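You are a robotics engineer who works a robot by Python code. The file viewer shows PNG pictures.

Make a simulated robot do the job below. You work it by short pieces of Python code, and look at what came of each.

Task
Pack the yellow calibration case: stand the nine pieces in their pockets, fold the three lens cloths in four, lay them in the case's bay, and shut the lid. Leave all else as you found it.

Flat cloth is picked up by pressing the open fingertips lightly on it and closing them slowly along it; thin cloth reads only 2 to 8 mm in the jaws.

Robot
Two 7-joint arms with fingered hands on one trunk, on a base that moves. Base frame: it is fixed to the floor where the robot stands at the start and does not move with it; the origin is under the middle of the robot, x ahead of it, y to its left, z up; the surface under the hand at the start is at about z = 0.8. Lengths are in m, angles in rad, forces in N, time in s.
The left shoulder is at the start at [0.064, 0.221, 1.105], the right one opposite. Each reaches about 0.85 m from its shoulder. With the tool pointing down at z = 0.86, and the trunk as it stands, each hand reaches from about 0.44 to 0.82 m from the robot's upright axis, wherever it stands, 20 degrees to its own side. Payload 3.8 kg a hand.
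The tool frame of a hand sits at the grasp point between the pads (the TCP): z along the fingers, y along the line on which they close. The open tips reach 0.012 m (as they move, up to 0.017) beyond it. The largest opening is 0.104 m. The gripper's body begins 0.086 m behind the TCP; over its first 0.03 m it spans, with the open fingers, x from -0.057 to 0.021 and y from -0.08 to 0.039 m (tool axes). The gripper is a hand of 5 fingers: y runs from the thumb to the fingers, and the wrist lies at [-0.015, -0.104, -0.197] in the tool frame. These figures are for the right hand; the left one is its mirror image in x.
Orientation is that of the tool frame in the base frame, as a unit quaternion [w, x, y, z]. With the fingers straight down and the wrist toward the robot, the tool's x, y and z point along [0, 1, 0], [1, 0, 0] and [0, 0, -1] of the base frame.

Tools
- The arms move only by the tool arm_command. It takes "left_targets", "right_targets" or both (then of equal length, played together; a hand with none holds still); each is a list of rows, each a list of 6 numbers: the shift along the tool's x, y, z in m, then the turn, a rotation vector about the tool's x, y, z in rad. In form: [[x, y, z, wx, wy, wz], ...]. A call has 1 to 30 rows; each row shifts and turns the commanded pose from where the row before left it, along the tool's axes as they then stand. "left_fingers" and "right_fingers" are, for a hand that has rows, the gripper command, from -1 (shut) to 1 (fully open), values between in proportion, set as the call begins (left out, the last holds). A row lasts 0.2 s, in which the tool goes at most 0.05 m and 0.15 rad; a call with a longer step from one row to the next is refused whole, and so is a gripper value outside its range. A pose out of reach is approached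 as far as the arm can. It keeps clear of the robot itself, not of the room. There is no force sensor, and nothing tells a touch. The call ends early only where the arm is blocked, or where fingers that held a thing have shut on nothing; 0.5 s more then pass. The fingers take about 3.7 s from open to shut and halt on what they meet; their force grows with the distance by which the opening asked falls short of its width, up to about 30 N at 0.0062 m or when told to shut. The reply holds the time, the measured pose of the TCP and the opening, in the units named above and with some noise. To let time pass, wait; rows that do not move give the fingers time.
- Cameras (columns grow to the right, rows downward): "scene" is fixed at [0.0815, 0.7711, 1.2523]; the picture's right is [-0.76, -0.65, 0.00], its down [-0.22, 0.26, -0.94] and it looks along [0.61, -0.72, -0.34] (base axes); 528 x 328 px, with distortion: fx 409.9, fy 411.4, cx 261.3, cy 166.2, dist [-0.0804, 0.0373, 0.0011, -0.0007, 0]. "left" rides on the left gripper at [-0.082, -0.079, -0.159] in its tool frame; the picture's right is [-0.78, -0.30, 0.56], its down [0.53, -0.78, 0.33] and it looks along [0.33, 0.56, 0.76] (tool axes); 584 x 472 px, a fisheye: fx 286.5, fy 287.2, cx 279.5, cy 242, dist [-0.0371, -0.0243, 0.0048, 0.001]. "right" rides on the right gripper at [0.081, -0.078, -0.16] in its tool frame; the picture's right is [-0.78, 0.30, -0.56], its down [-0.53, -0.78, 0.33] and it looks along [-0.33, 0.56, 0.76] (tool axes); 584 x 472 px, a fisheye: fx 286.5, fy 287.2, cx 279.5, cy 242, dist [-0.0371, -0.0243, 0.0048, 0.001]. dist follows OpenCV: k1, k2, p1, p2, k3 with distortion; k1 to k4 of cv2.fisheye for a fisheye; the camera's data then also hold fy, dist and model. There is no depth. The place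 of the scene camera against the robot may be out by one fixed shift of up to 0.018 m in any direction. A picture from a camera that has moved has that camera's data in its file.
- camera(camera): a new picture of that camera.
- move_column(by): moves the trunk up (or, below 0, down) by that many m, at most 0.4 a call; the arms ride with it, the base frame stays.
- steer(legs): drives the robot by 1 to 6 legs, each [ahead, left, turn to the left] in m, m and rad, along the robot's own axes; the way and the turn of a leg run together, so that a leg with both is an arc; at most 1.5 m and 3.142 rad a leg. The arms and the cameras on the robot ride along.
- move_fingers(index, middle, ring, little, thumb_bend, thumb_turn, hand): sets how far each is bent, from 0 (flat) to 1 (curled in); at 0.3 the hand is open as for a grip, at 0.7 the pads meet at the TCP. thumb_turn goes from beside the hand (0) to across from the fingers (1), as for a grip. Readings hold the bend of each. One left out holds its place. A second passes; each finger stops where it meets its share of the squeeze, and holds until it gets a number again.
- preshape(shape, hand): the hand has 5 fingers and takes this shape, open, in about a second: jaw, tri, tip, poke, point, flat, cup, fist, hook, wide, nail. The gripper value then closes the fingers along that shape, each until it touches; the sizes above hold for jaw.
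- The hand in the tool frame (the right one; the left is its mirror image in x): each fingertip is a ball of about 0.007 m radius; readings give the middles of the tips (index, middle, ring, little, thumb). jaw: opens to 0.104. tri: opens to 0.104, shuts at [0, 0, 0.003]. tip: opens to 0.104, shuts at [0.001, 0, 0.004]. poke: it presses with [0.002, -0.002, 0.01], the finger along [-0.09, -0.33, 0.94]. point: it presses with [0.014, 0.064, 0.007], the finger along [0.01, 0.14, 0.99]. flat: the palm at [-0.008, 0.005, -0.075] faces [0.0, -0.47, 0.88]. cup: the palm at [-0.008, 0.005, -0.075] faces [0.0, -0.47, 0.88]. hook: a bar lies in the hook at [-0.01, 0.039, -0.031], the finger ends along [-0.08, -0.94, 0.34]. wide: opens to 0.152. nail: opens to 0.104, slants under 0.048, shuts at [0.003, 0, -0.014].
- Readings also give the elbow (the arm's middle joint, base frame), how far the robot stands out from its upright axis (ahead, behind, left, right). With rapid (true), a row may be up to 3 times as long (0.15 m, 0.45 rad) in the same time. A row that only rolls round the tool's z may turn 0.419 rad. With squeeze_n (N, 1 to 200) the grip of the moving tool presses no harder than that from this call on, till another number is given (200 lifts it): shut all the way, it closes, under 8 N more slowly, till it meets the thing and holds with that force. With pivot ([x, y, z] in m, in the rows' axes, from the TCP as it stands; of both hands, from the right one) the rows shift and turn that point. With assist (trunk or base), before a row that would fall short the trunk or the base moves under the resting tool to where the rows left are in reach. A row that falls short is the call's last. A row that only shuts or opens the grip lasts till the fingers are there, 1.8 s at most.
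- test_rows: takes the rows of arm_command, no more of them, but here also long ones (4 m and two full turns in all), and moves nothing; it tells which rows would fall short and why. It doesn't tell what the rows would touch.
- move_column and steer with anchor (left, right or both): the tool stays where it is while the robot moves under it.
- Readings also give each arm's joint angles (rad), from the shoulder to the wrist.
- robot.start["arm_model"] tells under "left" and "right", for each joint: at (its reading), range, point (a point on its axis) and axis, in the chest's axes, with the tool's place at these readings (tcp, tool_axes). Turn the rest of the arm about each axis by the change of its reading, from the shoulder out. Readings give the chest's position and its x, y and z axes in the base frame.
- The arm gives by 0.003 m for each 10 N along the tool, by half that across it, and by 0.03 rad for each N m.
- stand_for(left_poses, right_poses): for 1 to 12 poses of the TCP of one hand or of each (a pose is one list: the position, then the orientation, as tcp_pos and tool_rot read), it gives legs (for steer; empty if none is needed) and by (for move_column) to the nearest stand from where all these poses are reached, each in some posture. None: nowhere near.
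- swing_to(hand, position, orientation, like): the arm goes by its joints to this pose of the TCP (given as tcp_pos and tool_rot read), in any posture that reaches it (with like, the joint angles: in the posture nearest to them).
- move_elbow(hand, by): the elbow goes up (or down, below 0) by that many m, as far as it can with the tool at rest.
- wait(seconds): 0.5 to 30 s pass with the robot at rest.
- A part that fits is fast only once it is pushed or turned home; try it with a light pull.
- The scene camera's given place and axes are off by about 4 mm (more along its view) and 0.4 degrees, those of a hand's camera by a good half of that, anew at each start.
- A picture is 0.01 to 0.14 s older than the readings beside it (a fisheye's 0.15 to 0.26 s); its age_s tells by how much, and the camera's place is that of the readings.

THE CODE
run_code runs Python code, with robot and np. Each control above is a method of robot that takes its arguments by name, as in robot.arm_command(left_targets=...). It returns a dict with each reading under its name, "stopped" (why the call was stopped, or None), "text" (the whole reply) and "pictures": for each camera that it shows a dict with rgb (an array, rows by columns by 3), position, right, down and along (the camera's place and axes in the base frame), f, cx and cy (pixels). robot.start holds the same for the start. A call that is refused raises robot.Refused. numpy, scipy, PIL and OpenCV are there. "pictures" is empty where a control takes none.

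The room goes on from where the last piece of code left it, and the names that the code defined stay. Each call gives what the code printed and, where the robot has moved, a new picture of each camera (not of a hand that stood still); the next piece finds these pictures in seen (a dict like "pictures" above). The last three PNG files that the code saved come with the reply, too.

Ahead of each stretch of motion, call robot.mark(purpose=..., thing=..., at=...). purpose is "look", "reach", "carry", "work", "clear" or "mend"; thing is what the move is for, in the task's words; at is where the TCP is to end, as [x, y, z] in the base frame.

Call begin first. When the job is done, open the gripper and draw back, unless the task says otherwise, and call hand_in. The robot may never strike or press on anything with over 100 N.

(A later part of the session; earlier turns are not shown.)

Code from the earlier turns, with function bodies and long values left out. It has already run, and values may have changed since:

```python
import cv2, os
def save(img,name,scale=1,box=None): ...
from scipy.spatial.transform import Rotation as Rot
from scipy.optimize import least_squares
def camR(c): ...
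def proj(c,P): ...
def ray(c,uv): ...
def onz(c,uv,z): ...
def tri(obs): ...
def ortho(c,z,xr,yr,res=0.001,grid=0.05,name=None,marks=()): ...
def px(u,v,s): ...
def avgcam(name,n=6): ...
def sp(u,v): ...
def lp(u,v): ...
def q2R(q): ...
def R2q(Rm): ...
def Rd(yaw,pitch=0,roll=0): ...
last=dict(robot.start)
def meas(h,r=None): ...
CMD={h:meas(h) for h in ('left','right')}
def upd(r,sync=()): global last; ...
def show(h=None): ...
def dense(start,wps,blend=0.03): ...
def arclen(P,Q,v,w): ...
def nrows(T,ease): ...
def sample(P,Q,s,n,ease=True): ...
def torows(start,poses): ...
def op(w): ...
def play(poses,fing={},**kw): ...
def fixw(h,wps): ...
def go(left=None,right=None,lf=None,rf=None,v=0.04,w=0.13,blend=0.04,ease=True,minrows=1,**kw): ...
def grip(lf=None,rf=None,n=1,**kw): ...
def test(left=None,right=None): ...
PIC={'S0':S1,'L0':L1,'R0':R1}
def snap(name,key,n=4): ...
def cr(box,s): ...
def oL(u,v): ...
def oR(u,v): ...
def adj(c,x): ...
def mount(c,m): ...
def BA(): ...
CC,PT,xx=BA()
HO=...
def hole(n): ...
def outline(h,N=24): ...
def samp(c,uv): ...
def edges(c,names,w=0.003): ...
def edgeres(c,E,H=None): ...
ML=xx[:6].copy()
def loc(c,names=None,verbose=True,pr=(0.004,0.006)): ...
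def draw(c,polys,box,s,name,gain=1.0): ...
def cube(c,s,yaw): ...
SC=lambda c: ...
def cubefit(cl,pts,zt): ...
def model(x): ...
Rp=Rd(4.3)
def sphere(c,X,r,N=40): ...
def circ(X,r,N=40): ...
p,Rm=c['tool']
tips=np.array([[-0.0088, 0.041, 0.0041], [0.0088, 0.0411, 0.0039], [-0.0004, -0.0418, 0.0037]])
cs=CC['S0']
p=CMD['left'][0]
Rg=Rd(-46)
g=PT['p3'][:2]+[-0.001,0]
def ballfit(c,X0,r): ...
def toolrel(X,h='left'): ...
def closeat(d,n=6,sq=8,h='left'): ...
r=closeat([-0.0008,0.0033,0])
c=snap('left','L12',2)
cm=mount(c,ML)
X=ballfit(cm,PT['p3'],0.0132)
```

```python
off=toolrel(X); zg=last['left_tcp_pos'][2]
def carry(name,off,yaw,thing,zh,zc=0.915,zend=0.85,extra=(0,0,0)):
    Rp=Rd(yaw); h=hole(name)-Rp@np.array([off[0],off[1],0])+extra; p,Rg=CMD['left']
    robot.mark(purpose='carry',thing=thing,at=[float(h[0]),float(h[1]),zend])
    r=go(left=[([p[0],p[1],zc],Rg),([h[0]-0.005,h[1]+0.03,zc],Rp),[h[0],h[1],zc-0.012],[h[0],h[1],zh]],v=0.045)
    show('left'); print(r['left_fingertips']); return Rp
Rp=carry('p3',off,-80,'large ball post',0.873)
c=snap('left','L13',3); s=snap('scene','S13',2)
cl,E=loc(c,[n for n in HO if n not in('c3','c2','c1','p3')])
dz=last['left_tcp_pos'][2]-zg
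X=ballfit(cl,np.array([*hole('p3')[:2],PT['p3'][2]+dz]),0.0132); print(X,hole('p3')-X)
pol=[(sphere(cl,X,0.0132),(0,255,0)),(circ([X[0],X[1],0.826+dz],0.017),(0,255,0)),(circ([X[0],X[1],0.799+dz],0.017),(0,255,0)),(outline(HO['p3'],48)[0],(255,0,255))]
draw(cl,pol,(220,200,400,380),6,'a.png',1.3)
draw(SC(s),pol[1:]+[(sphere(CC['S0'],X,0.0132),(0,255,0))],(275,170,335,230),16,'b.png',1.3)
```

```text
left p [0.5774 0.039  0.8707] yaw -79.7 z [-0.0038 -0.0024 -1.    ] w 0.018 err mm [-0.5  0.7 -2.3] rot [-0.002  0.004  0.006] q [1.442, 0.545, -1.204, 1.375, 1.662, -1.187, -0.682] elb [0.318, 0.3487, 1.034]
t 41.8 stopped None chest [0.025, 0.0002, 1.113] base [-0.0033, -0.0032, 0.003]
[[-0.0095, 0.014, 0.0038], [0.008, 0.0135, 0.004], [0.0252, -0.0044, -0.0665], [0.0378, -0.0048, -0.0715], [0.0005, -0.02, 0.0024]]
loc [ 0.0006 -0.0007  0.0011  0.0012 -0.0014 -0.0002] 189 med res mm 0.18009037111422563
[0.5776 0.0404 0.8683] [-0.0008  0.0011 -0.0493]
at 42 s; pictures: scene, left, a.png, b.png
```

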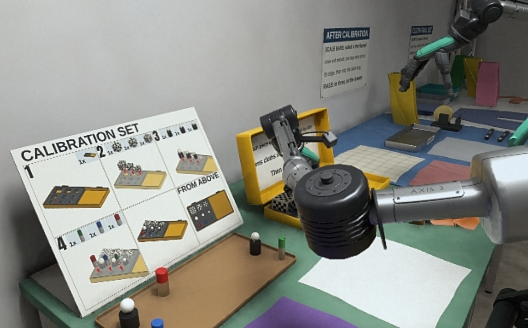

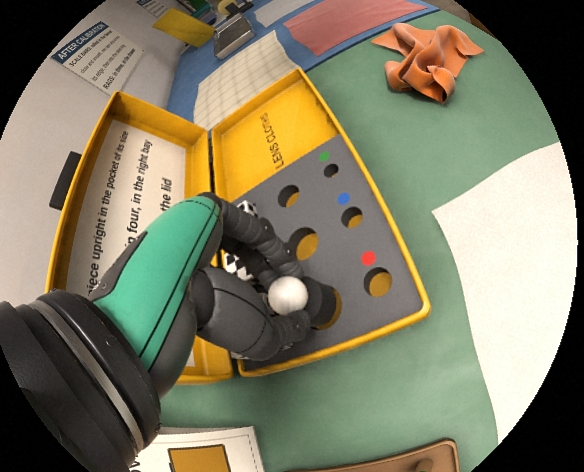

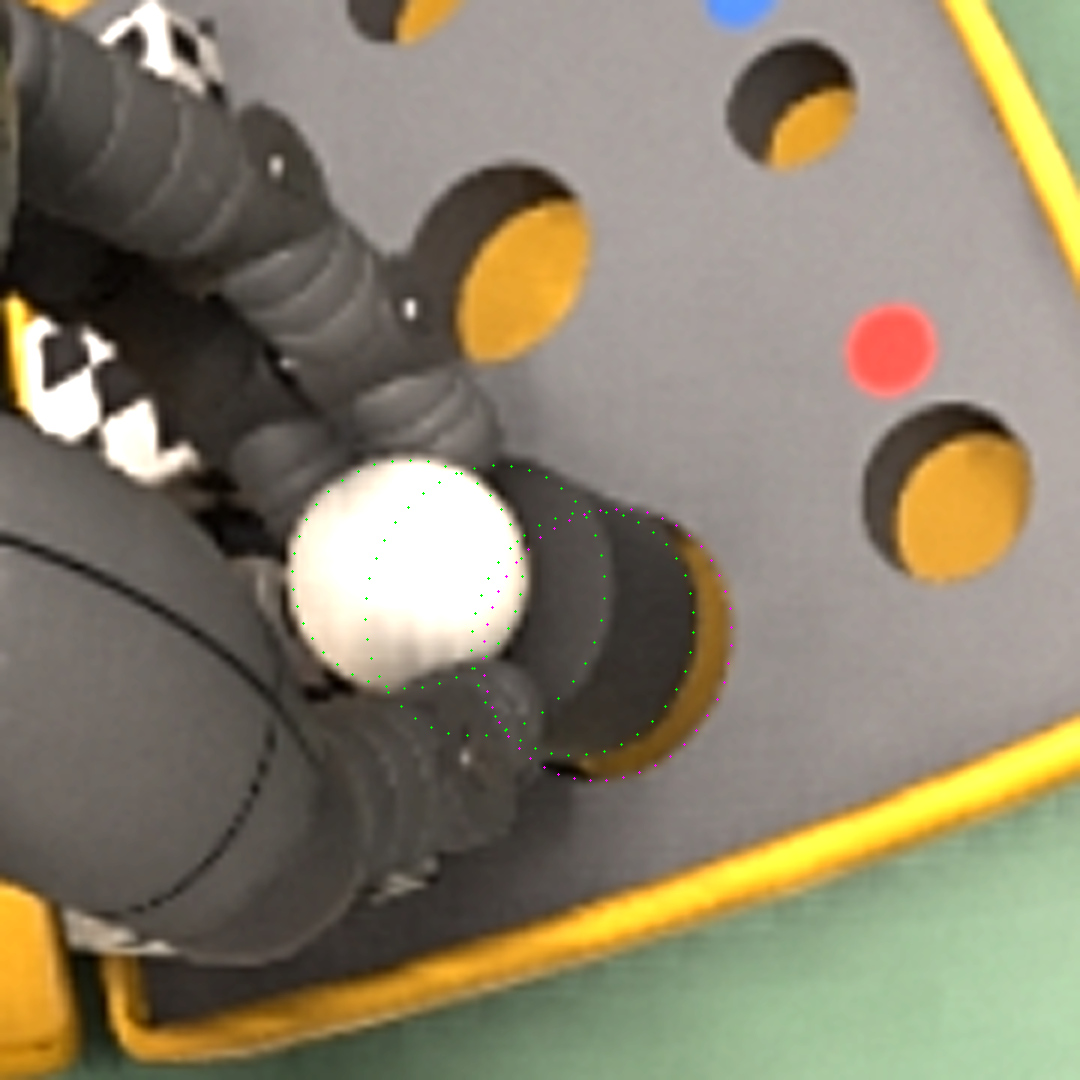

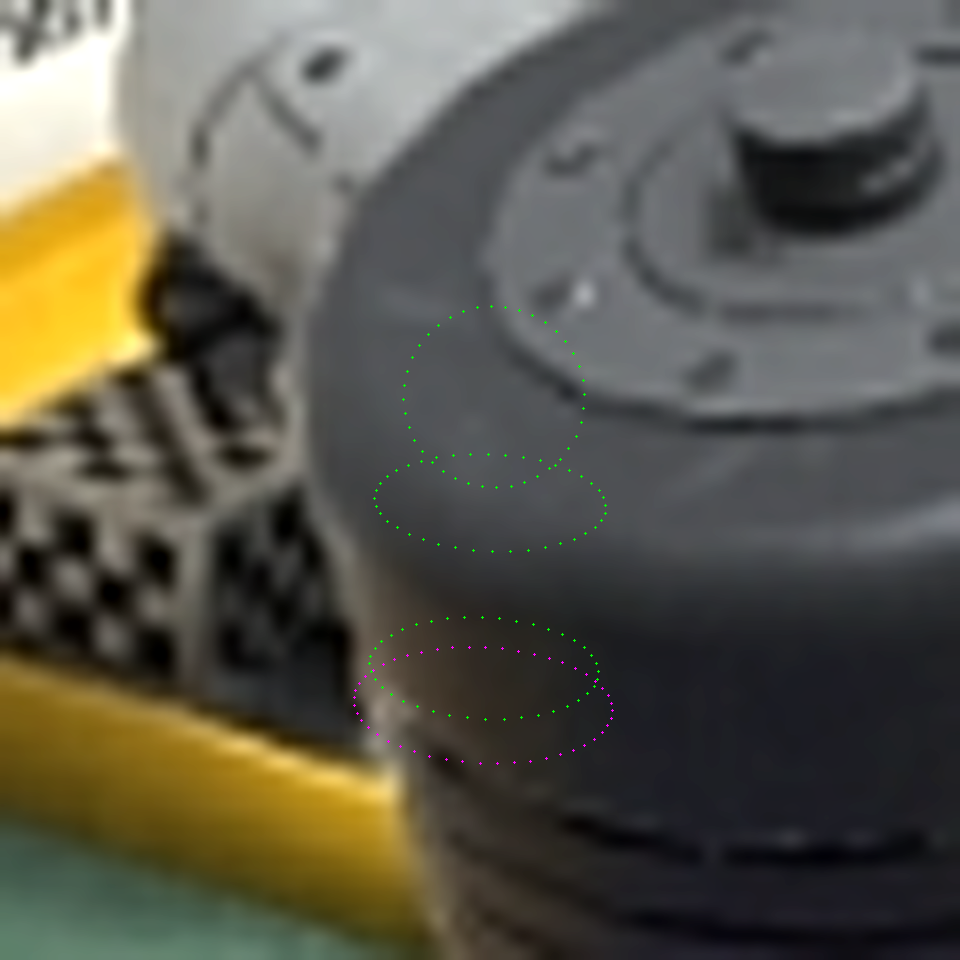

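```python
def lower(d,z,tol=0.003):
    p,Rm=CMD['left']; p=p+[d[0],d[1],0]
    r=go(left=[(p-[0,0,0.002],Rm),[p[0],p[1],z]],v=0.013,blend=0.004); show('left')
    c=snap('left','t',1); save(c['rgb'],'b.png',5,(220,200,420,400))
    assert not r['stopped'] and r['left_tcp_pos'][2]-z<tol
def nxt(thing0,wrel,thing,g,yaw,z,w,zc=0.905):
    p,Rp=CMD['left']
    robot.mark(purpose='clear',thing=thing0,at=[float(p[0]),float(p[1]),zc])
    grip(lf=op(wrel))
    Rg=Rd(yaw)
    robot.mark(purpose='reach',thing=thing,at=[float(g[0]),float(g[1]),z])
    r=go(left=[([p[0],p[1],zc],Rp),([g[0],g[1]-0.03,zc],Rg),[g[0],g[1],zc-0.015],[g[0],g[1],z]],lf=op(w),v=0.045)
    show('left'); print(r['left_fingertips'])
lower([-0.0005,0.001],0.849)
Rg=Rd(-46); g=PT['p2'][:2]+[-0.0015,-0.0015]+0.0028*Rg[:2,1]
nxt('large ball post',0.038,'medium ball post',g,-46,0.845,0.04)
c=snap('left','L14',2); cm=mount(c,ML); X=ballfit(cm,PT['p2'],0.0108); print(X,toolrel(X))
draw(cm,[(sphere(cm,X,0.0108),(0,255,0))],(220,200,400,380),6,'a.png')
```

```text
left p [0.5774 0.0398 0.8481] yaw -79.7 z [-0.0038 -0.0024 -1.    ] w 0.0181 err mm [ 0.   0.5 -0.9] rot [-0.002  0.004  0.006] q [1.403, 0.543, -1.211, 1.363, 1.646, -1.157, -0.709] elb [0.3148, 0.348, 1.0228]
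t 42.6 stopped None chest [0.0249, -0.0002, 1.1131] base [-0.0033, -0.0032, 0.003]
left p [0.5792 0.516  0.8447] yaw -46.1 z [ 0.0007 -0.0019 -1.    ] w 0.0394 err mm [-0.7  1.2 -0.3] rot [-0.002 -0.001 -0.002] q [1.321, 1.068, -0.974, 0.789, 1.883, -1.318, -1.227] elb [0.2179, 0.4648, 1.0509]
t 47.7 stopped None chest [0.0248, 0.0001, 1.1125] base [-0.0033, -0.0032, 0.003]
[[-0.0098, 0.0266, 0.0042], [0.0083, 0.0271, 0.0041], [0.0248, -0.0074, -0.0546], [0.0374, -0.0096, -0.062], [-0.0002, -0.0289, 0.0032]]
[0.5759 0.5157 0.8419] [-0.0026 -0.0021  0.0028]
at 48 s; pictures: scene, left, b.png, a.png
```

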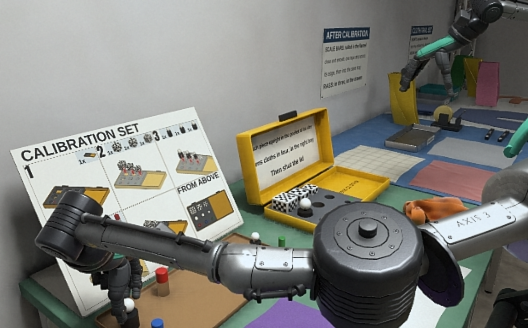

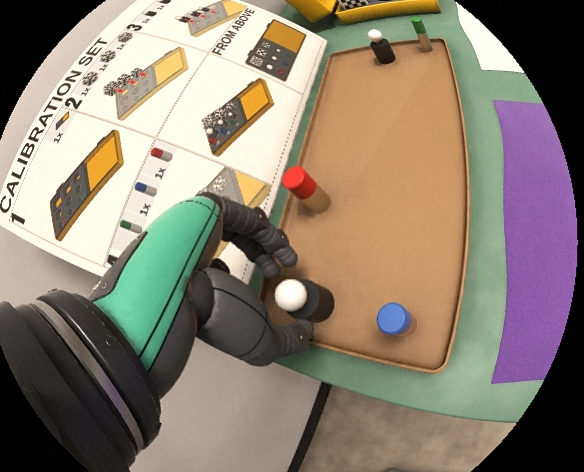

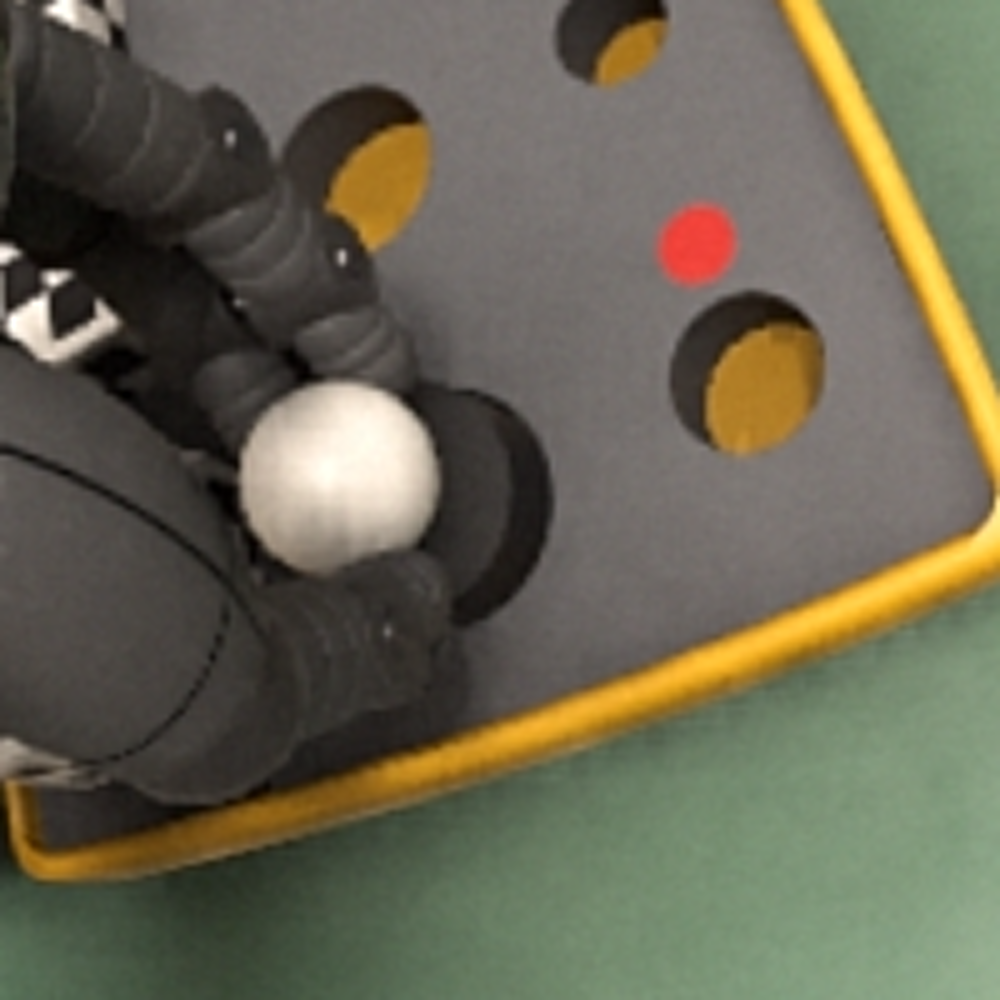

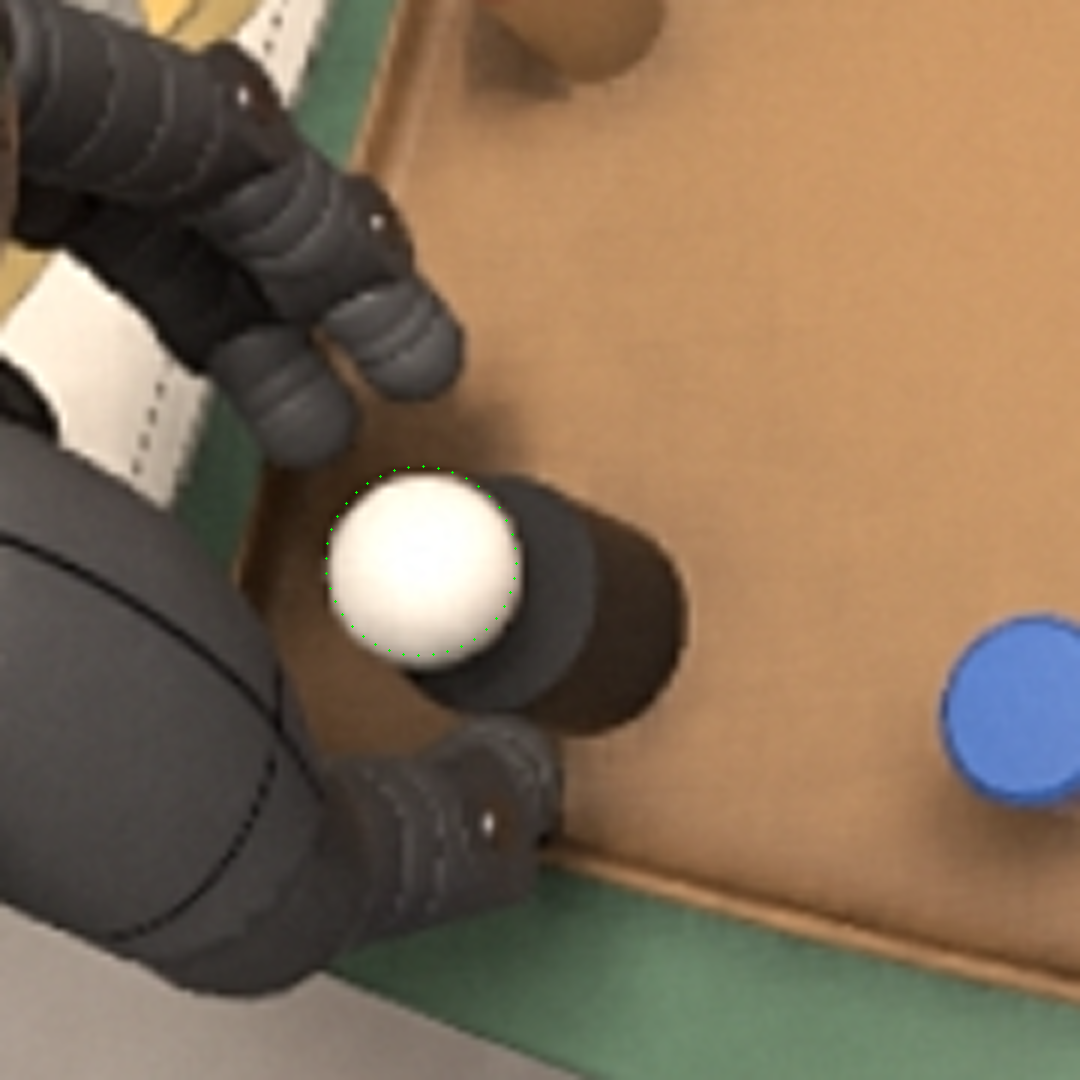

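```python
r=closeat([-0.0018,0.0003,0]); show('left'); print(r['left_fingertips'])
c=snap('left','L15',1); cm=mount(c,ML); X=ballfit(cm,PT['p2'],0.0108); off=toolrel(X); print(X,off); zg=last['left_tcp_pos'][2]
draw(cm,[(sphere(cm,X,0.0108),(0,255,0)),(circ([X[0],X[1],0.799],0.0143),(255,0,255))],(220,200,400,380),6,'b.png')
assert 0.008<r['left_width']<0.024
Rp=carry('p2',off,-80,'medium ball post',0.874,zc=0.92)
c=snap('left','L16',3)
cl,E=loc(c,[n for n in HO if n not in('c3','c2','c1','p3','p2')])
dz=last['left_tcp_pos'][2]-zg
X=ballfit(cl,np.array([*hole('p2')[:2],PT['p2'][2]+dz]),0.0108); print(X,hole('p2')-X)
pol=[(sphere(cl,X,0.0108),(0,255,0)),(circ([X[0],X[1],0.827+dz],0.0143),(0,255,0)),(circ([X[0],X[1],0.799+dz],0.0143),(0,255,0)),(outline(HO['p2'],48)[0],(255,0,255))]
draw(cl,pol,(240,230,380,360),8,'a.png',1.3)
```

```text
left p [0.5789 0.5141 0.8442] yaw -46.1 z [ 0.  0. -1.] w 0.0146 err mm [ 0.1  0.7 -0.8] rot [ 0.     0.    -0.002] q [1.316, 1.075, -0.974, 0.806, 1.885, -1.312, -1.218] elb [0.2161, 0.4661, 1.051]
t 49.4 stopped None chest [0.0252, 0.0002, 1.1125] base [-0.0033, -0.0032, 0.003]
[[-0.0084, 0.0121, 0.0049], [0.0088, 0.0114, 0.004], [0.0246, -0.0064, -0.0581], [0.0362, -0.0081, -0.065], [-0.0004, -0.0177, 0.0035]]
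[0.5759 0.5161 0.8419] [-0.0008 -0.0036  0.0023]
left p [ 0.5824 -0.0242  0.8724] yaw -80.0 z [-0.0042  0.0016 -1.    ] w 0.0117 err mm [ 0.1  0.9 -1.6] rot [ 0.002  0.004 -0.   ] q [1.487, 0.375, -1.248, 1.265, 1.621, -1.161, -0.62] elb [0.338, 0.3021, 1.038]
t 53.1 stopped None chest [0.0251, 0.0005, 1.1123] base [-0.0033, -0.0031, 0.003]
[[-0.0086, 0.01, 0.0037], [0.0093, 0.0102, 0.0037], [0.0248, -0.0045, -0.0634], [0.0376, -0.0062, -0.0699], [-0.0001, -0.0175, 0.0031]]
loc [ 0.0008 -0.0014  0.0007  0.0025  0.0015  0.0026] 161 med res mm 0.1340926100403317
[ 0.5816 -0.0219  0.8701] [-0.0007  0.0002 -0.0511]
at 53 s; pictures: scene, left, b.png, a.png
```

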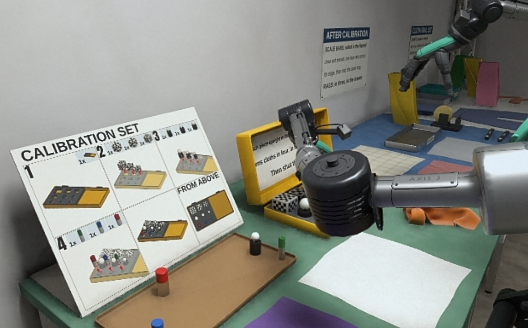

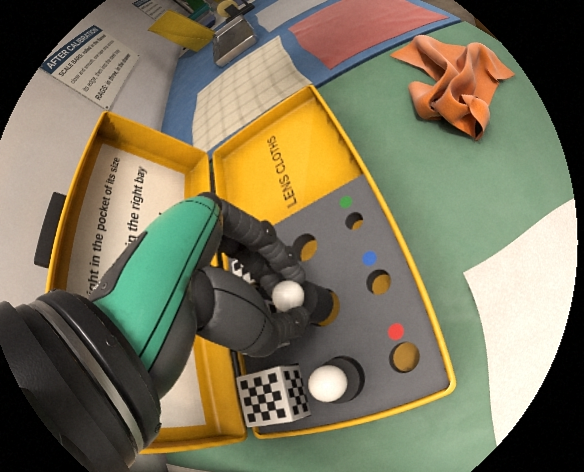

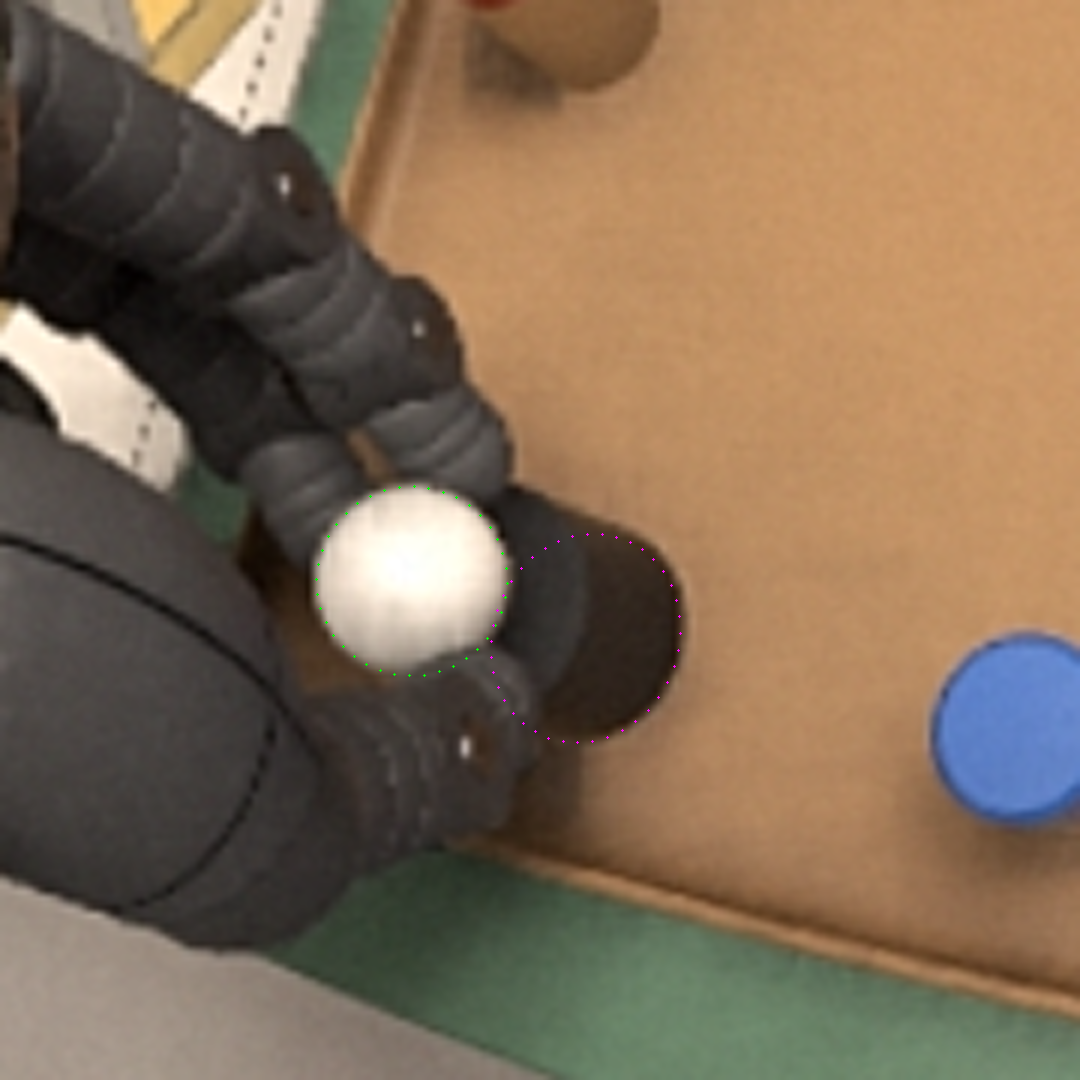

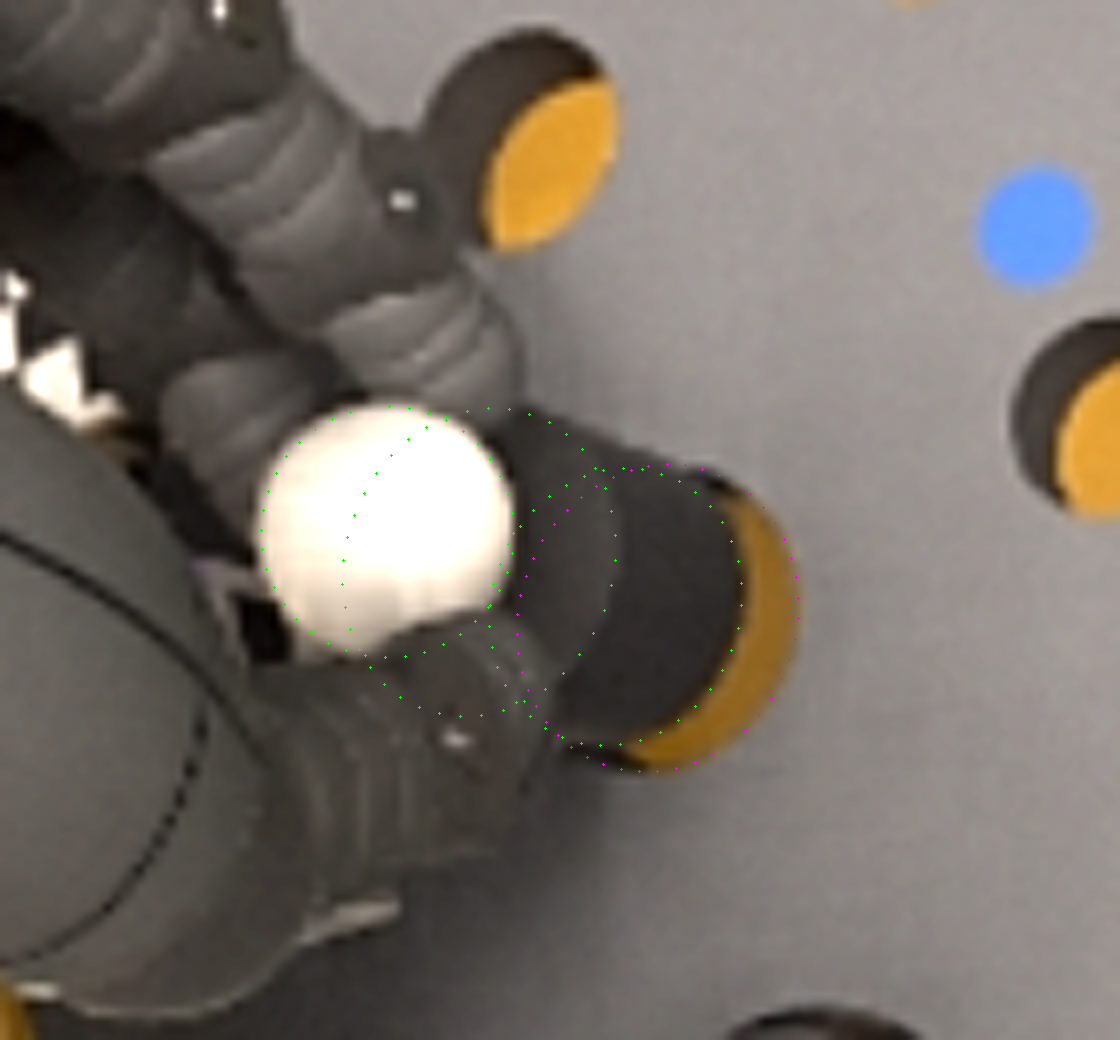

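```python
lower([-0.0005,0.0002],0.8478)
Rg=Rd(-55); g=PT['p1'][:2]+[-0.002,-0.0015]+0.0033*Rg[:2,1]
nxt('medium ball post',0.031,'small ball post',g,-55,0.842,0.034)
c=snap('left','L17',2); cm=mount(c,ML); X=ballfit(cm,PT['p1'],0.0086); print(X,toolrel(X))
draw(cm,[(sphere(cm,X,0.0086),(0,255,0))],(220,200,400,380),6,'a.png')
```

```text
left p [ 0.5818 -0.0243  0.8464] yaw -80.0 z [-0.0042  0.0016 -1.    ] w 0.0117 err mm [ 0.   0.6 -1.4] rot [ 0.002  0.004 -0.   ] q [1.443, 0.374, -1.255, 1.253, 1.602, -1.126, -0.648] elb [0.335, 0.3009, 1.0261]
t 54.2 stopped None chest [0.0249, 0.0, 1.1123] base [-0.0033, -0.0032, 0.003]
left p [0.5744 0.2194 0.8414] yaw -55.0 z [-0.0037  0.0051 -1.    ] w 0.0338 err mm [-0.2  1.3 -0.6] rot [0.005 0.004 0.   ] q [1.304, 1.009, -1.15, 1.593, 1.628, -1.026, -0.51] elb [0.23, 0.4539, 1.036]
t 58.1 stopped None chest [0.0251, -0.0002, 1.1117] base [-0.0033, -0.0032, 0.003]
[[-0.0093, 0.023, 0.0037], [0.0075, 0.0241, 0.0041], [0.0254, -0.0074, -0.0562], [0.0366, -0.0086, -0.0625], [-0.0005, -0.0256, 0.0029]]
[0.5734 0.2208 0.8382] [ 0.     -0.0017  0.0032]
at 58 s; pictures: scene, left, b.png, a.png
```

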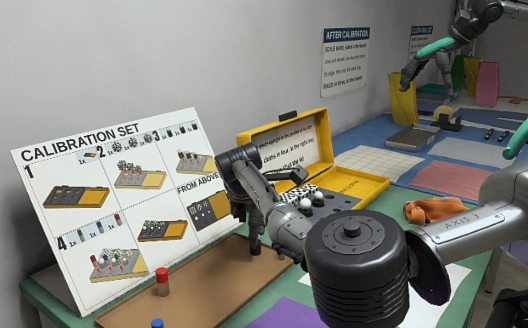

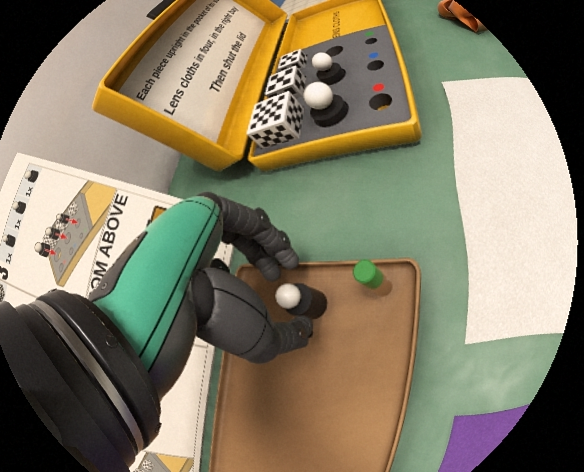

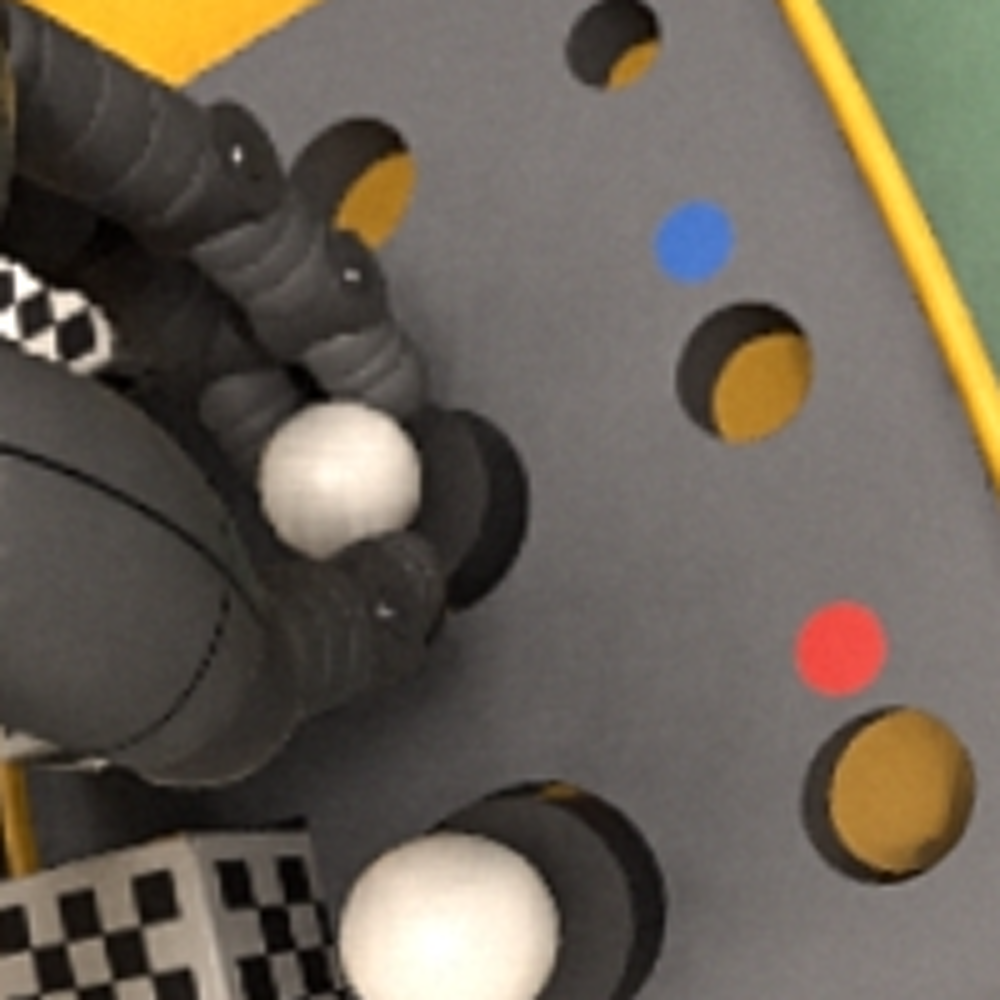

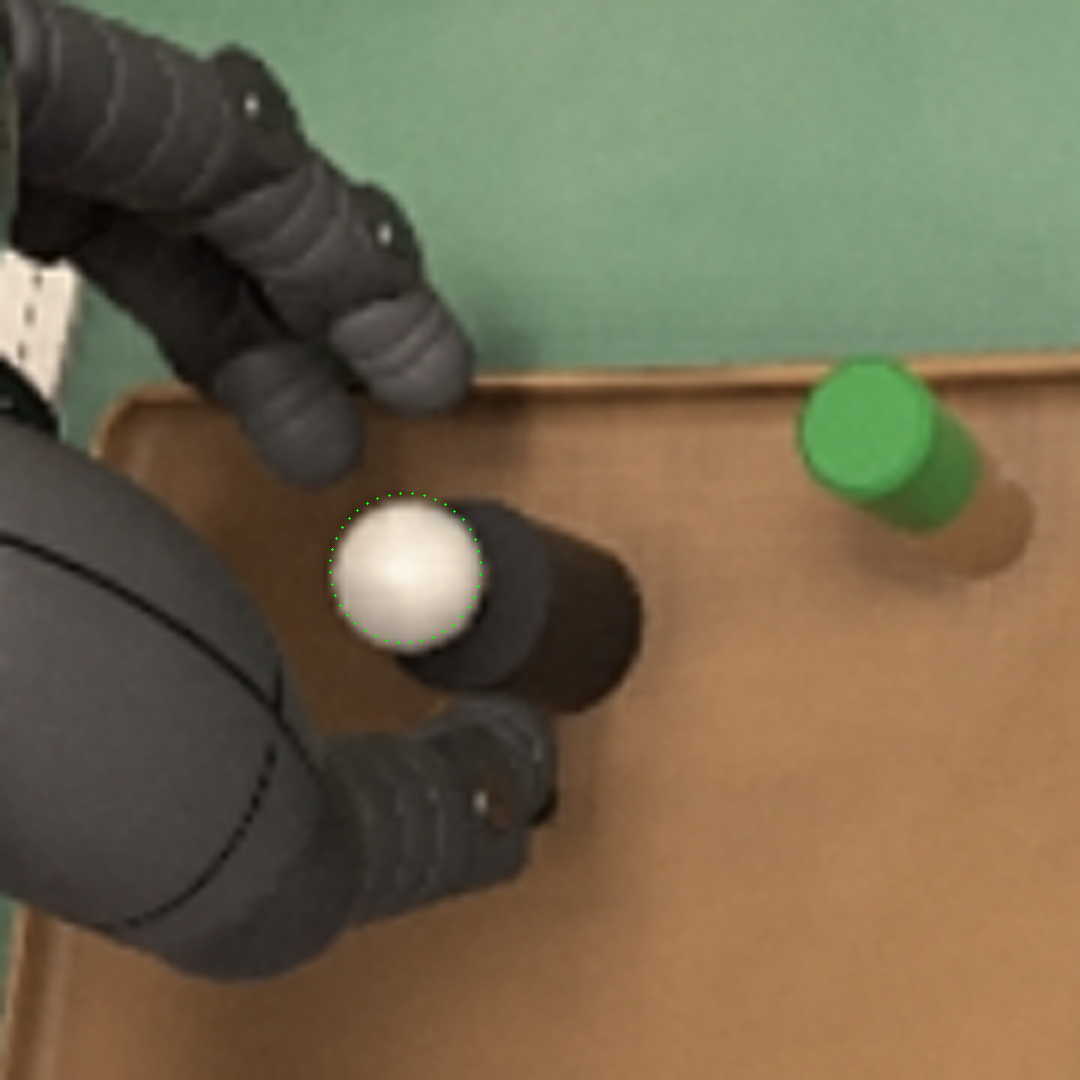

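```python
r=closeat([0.0003,0.0003,0],sq=6); show('left'); print(r['left_fingertips'])
c=snap('left','L18',1); cm=mount(c,ML); X=ballfit(cm,PT['p1'],0.0084); off=toolrel(X); print(X,off); zg=last['left_tcp_pos'][2]
draw(cm,[(sphere(cm,X,0.0084),(0,255,0)),(circ([X[0],X[1],0.799],0.0113),(255,0,255))],(220,200,400,380),6,'b.png')
assert 0.004<r['left_width']<0.02 and not r['stopped']
Rp=carry('p1',off,-80,'small ball post',0.871,zc=0.925,extra=(-0.0006,0.0003,0))
c=snap('left','L19',3)
cl,E=loc(c,['red','blue','green','dr','db','dg'])
dz=last['left_tcp_pos'][2]-zg
X=ballfit(cl,np.array([*hole('p1')[:2],PT['p1'][2]+dz]),0.0084); print(X,hole('p1')-X)
pol=[(sphere(cl,X,0.0084),(0,255,0)),(circ([X[0],X[1],0.826+dz],0.0113),(0,255,0)),(circ([X[0],X[1],0.799+dz],0.0113),(0,255,0)),(outline(HO['p1'],48)[0],(255,0,255))]
draw(cl,pol,(240,230,380,360),8,'a.png',1.3)
```

```text
left p [0.5746 0.2193 0.8413] yaw -55.0 z [-0.0018  0.0057 -1.    ] w 0.0065 err mm [-0.4  1.2 -0.7] rot [0.006 0.002 0.   ] q [1.319, 1.012, -1.175, 1.592, 1.639, -1.014, -0.511] elb [0.23, 0.454, 1.0399]
t 61.0 stopped None chest [0.0249, 0.0001, 1.1126] base [-0.0033, -0.0032, 0.003]
[[-0.0082, 0.0079, 0.0041], [0.0093, 0.008, 0.0044], [0.0256, -0.0051, -0.0642], [0.0371, -0.0062, -0.0692], [-0.0003, -0.0139, 0.0031]]
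[0.5738 0.2217 0.8382] [ 0.0007 -0.0024  0.0031]
left p [ 0.5838 -0.0821  0.8694] yaw -79.9 z [-0.0018 -0.0022 -1.    ] w 0.0045 err mm [-0.1  0.6 -1.6] rot [-0.002  0.002  0.002] q [1.504, 0.215, -1.267, 1.143, 1.58, -1.127, -0.581] elb [0.3481, 0.2559, 1.0389]
t 63.7 stopped None chest [0.0251, 0.0003, 1.1123] base [-0.0033, -0.0032, 0.003]
[[-0.0082, 0.0079, 0.0041], [0.0093, 0.008, 0.0044], [0.0262, -0.0048, -0.0658], [0.0374, -0.005, -0.0704], [-0.0003, -0.0139, 0.0031]]
loc [ 0.0003 -0.0017  0.0013  0.0005 -0.0004  0.0016] 142 med res mm 0.12656561617455128
[ 0.5847 -0.0816  0.8663] [ 0.      0.001  -0.0473]
at 64 s; pictures: scene, left, b.png, a.png
```

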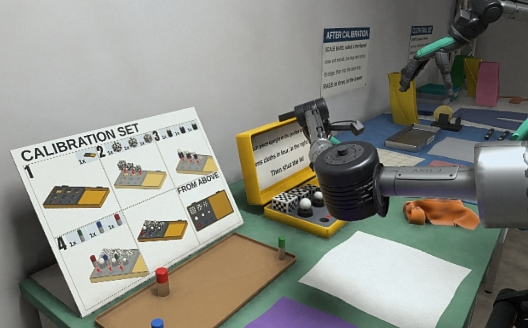

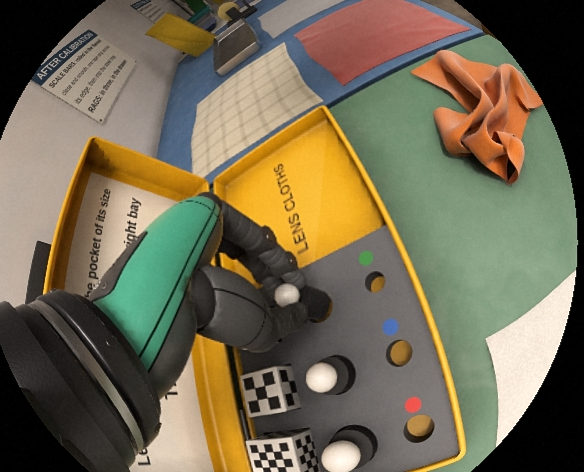

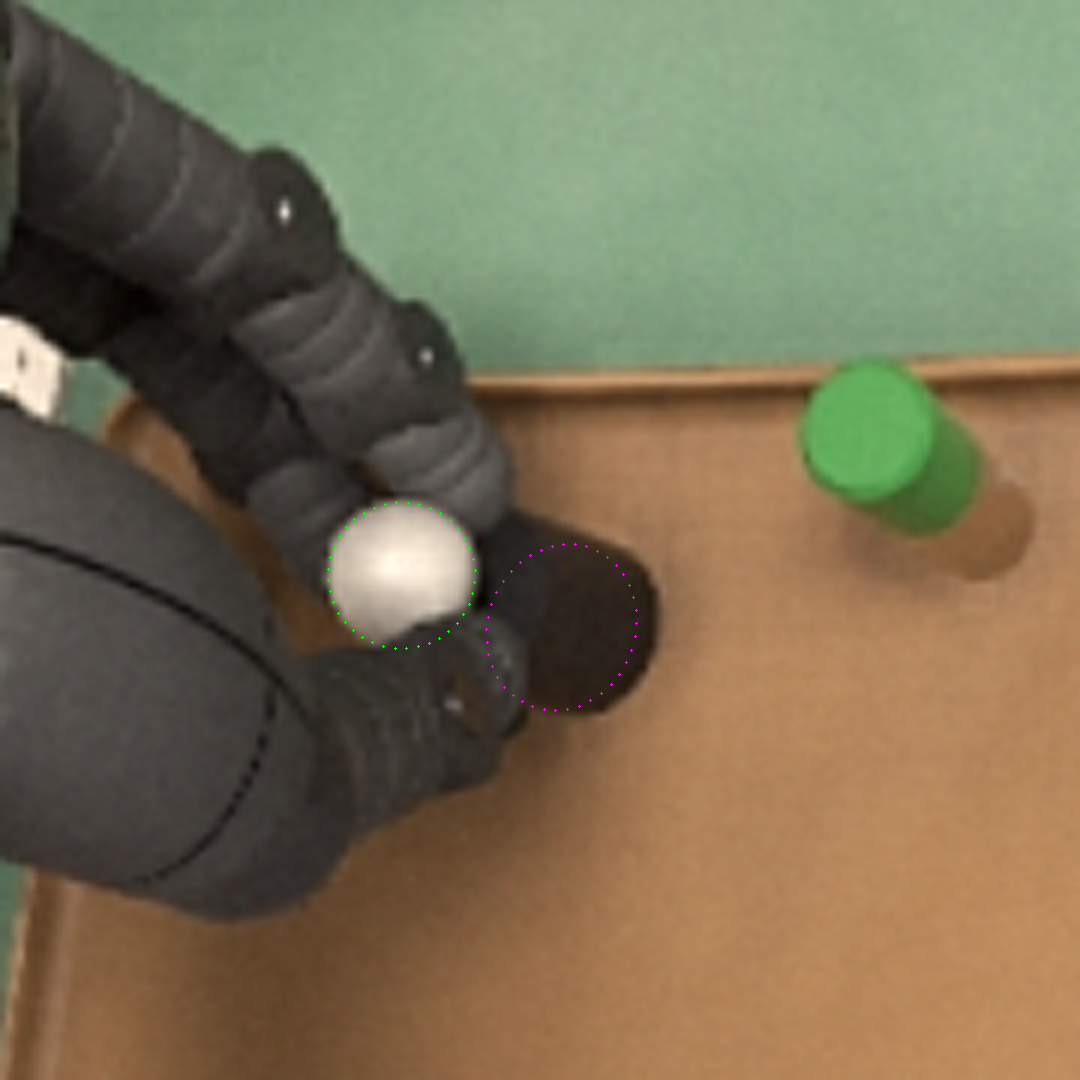

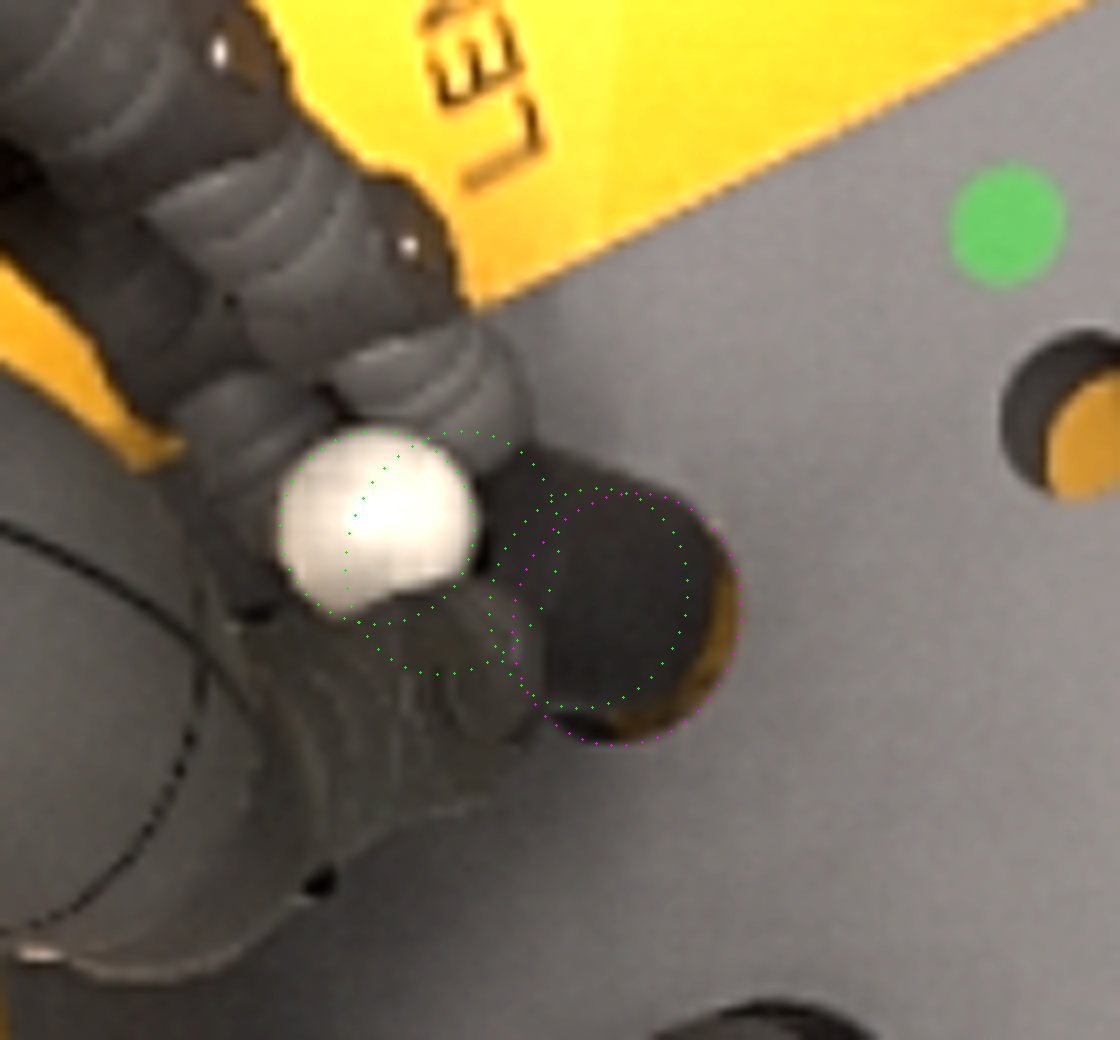

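```python
B0=np.array([X[0],X[1],0.799+dz]); B=onz(cl,proj(cl,B0)+[27/8,0.3],B0[2]); print(B-B0)
def straighten(top,bot):
    a=(top-bot)/np.linalg.norm(top-bot); w=np.cross(a,[0,0,1.]); return Rot.from_rotvec(w/np.linalg.norm(w)*np.arcsin(np.linalg.norm(w))).as_matrix()
Rs=straighten(X,B); print(np.degrees(Rot.from_matrix(Rs).as_rotvec()))
p,Rm=CMD['left']; d=hole('p1')-X; p=p+[d[0],d[1],0]
r=go(left=[(p-[0,0,0.002],Rs@Rm),[p[0],p[1],0.8455]],v=0.012,w=0.05,blend=0.004); show('left')
c=snap('left','t',1); save(c['rgb'],'b.png',6,(220,200,400,380))
for k,uv in (('L14',(294,177.5)),('L14',(391.5,318.5)),('L17',(220+866/6,200+430/6))):
    print(onz(mount(PIC[k],ML),uv,0.847))
save(PIC['L14']['rgb'],'a.png',6,(260,150,440,350))
```

```text
[-0.0029  0.0012  0.    ]
[-1.7091 -4.1867  0.    ]
left p [ 0.5844 -0.0816  0.8444] yaw -79.8 z [ 0.0687 -0.028  -0.9972] w 0.0044 err mm [ 0.5  0.1 -1.1] rot [0.002 0.004 0.004] q [1.443, 0.262, -1.279, 1.222, 1.515, -1.028, -0.586] elb [0.3421, 0.2691, 1.0219]
t 65.0 stopped None chest [0.0252, -0.0, 1.1122] base [-0.0033, -0.0032, 0.003]
[0.6026 0.4302 0.847 ]
[0.5021 0.5131 0.847 ]
[0.5174 0.2037 0.847 ]
at 65 s; pictures: scene, left, b.png, a.png
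```

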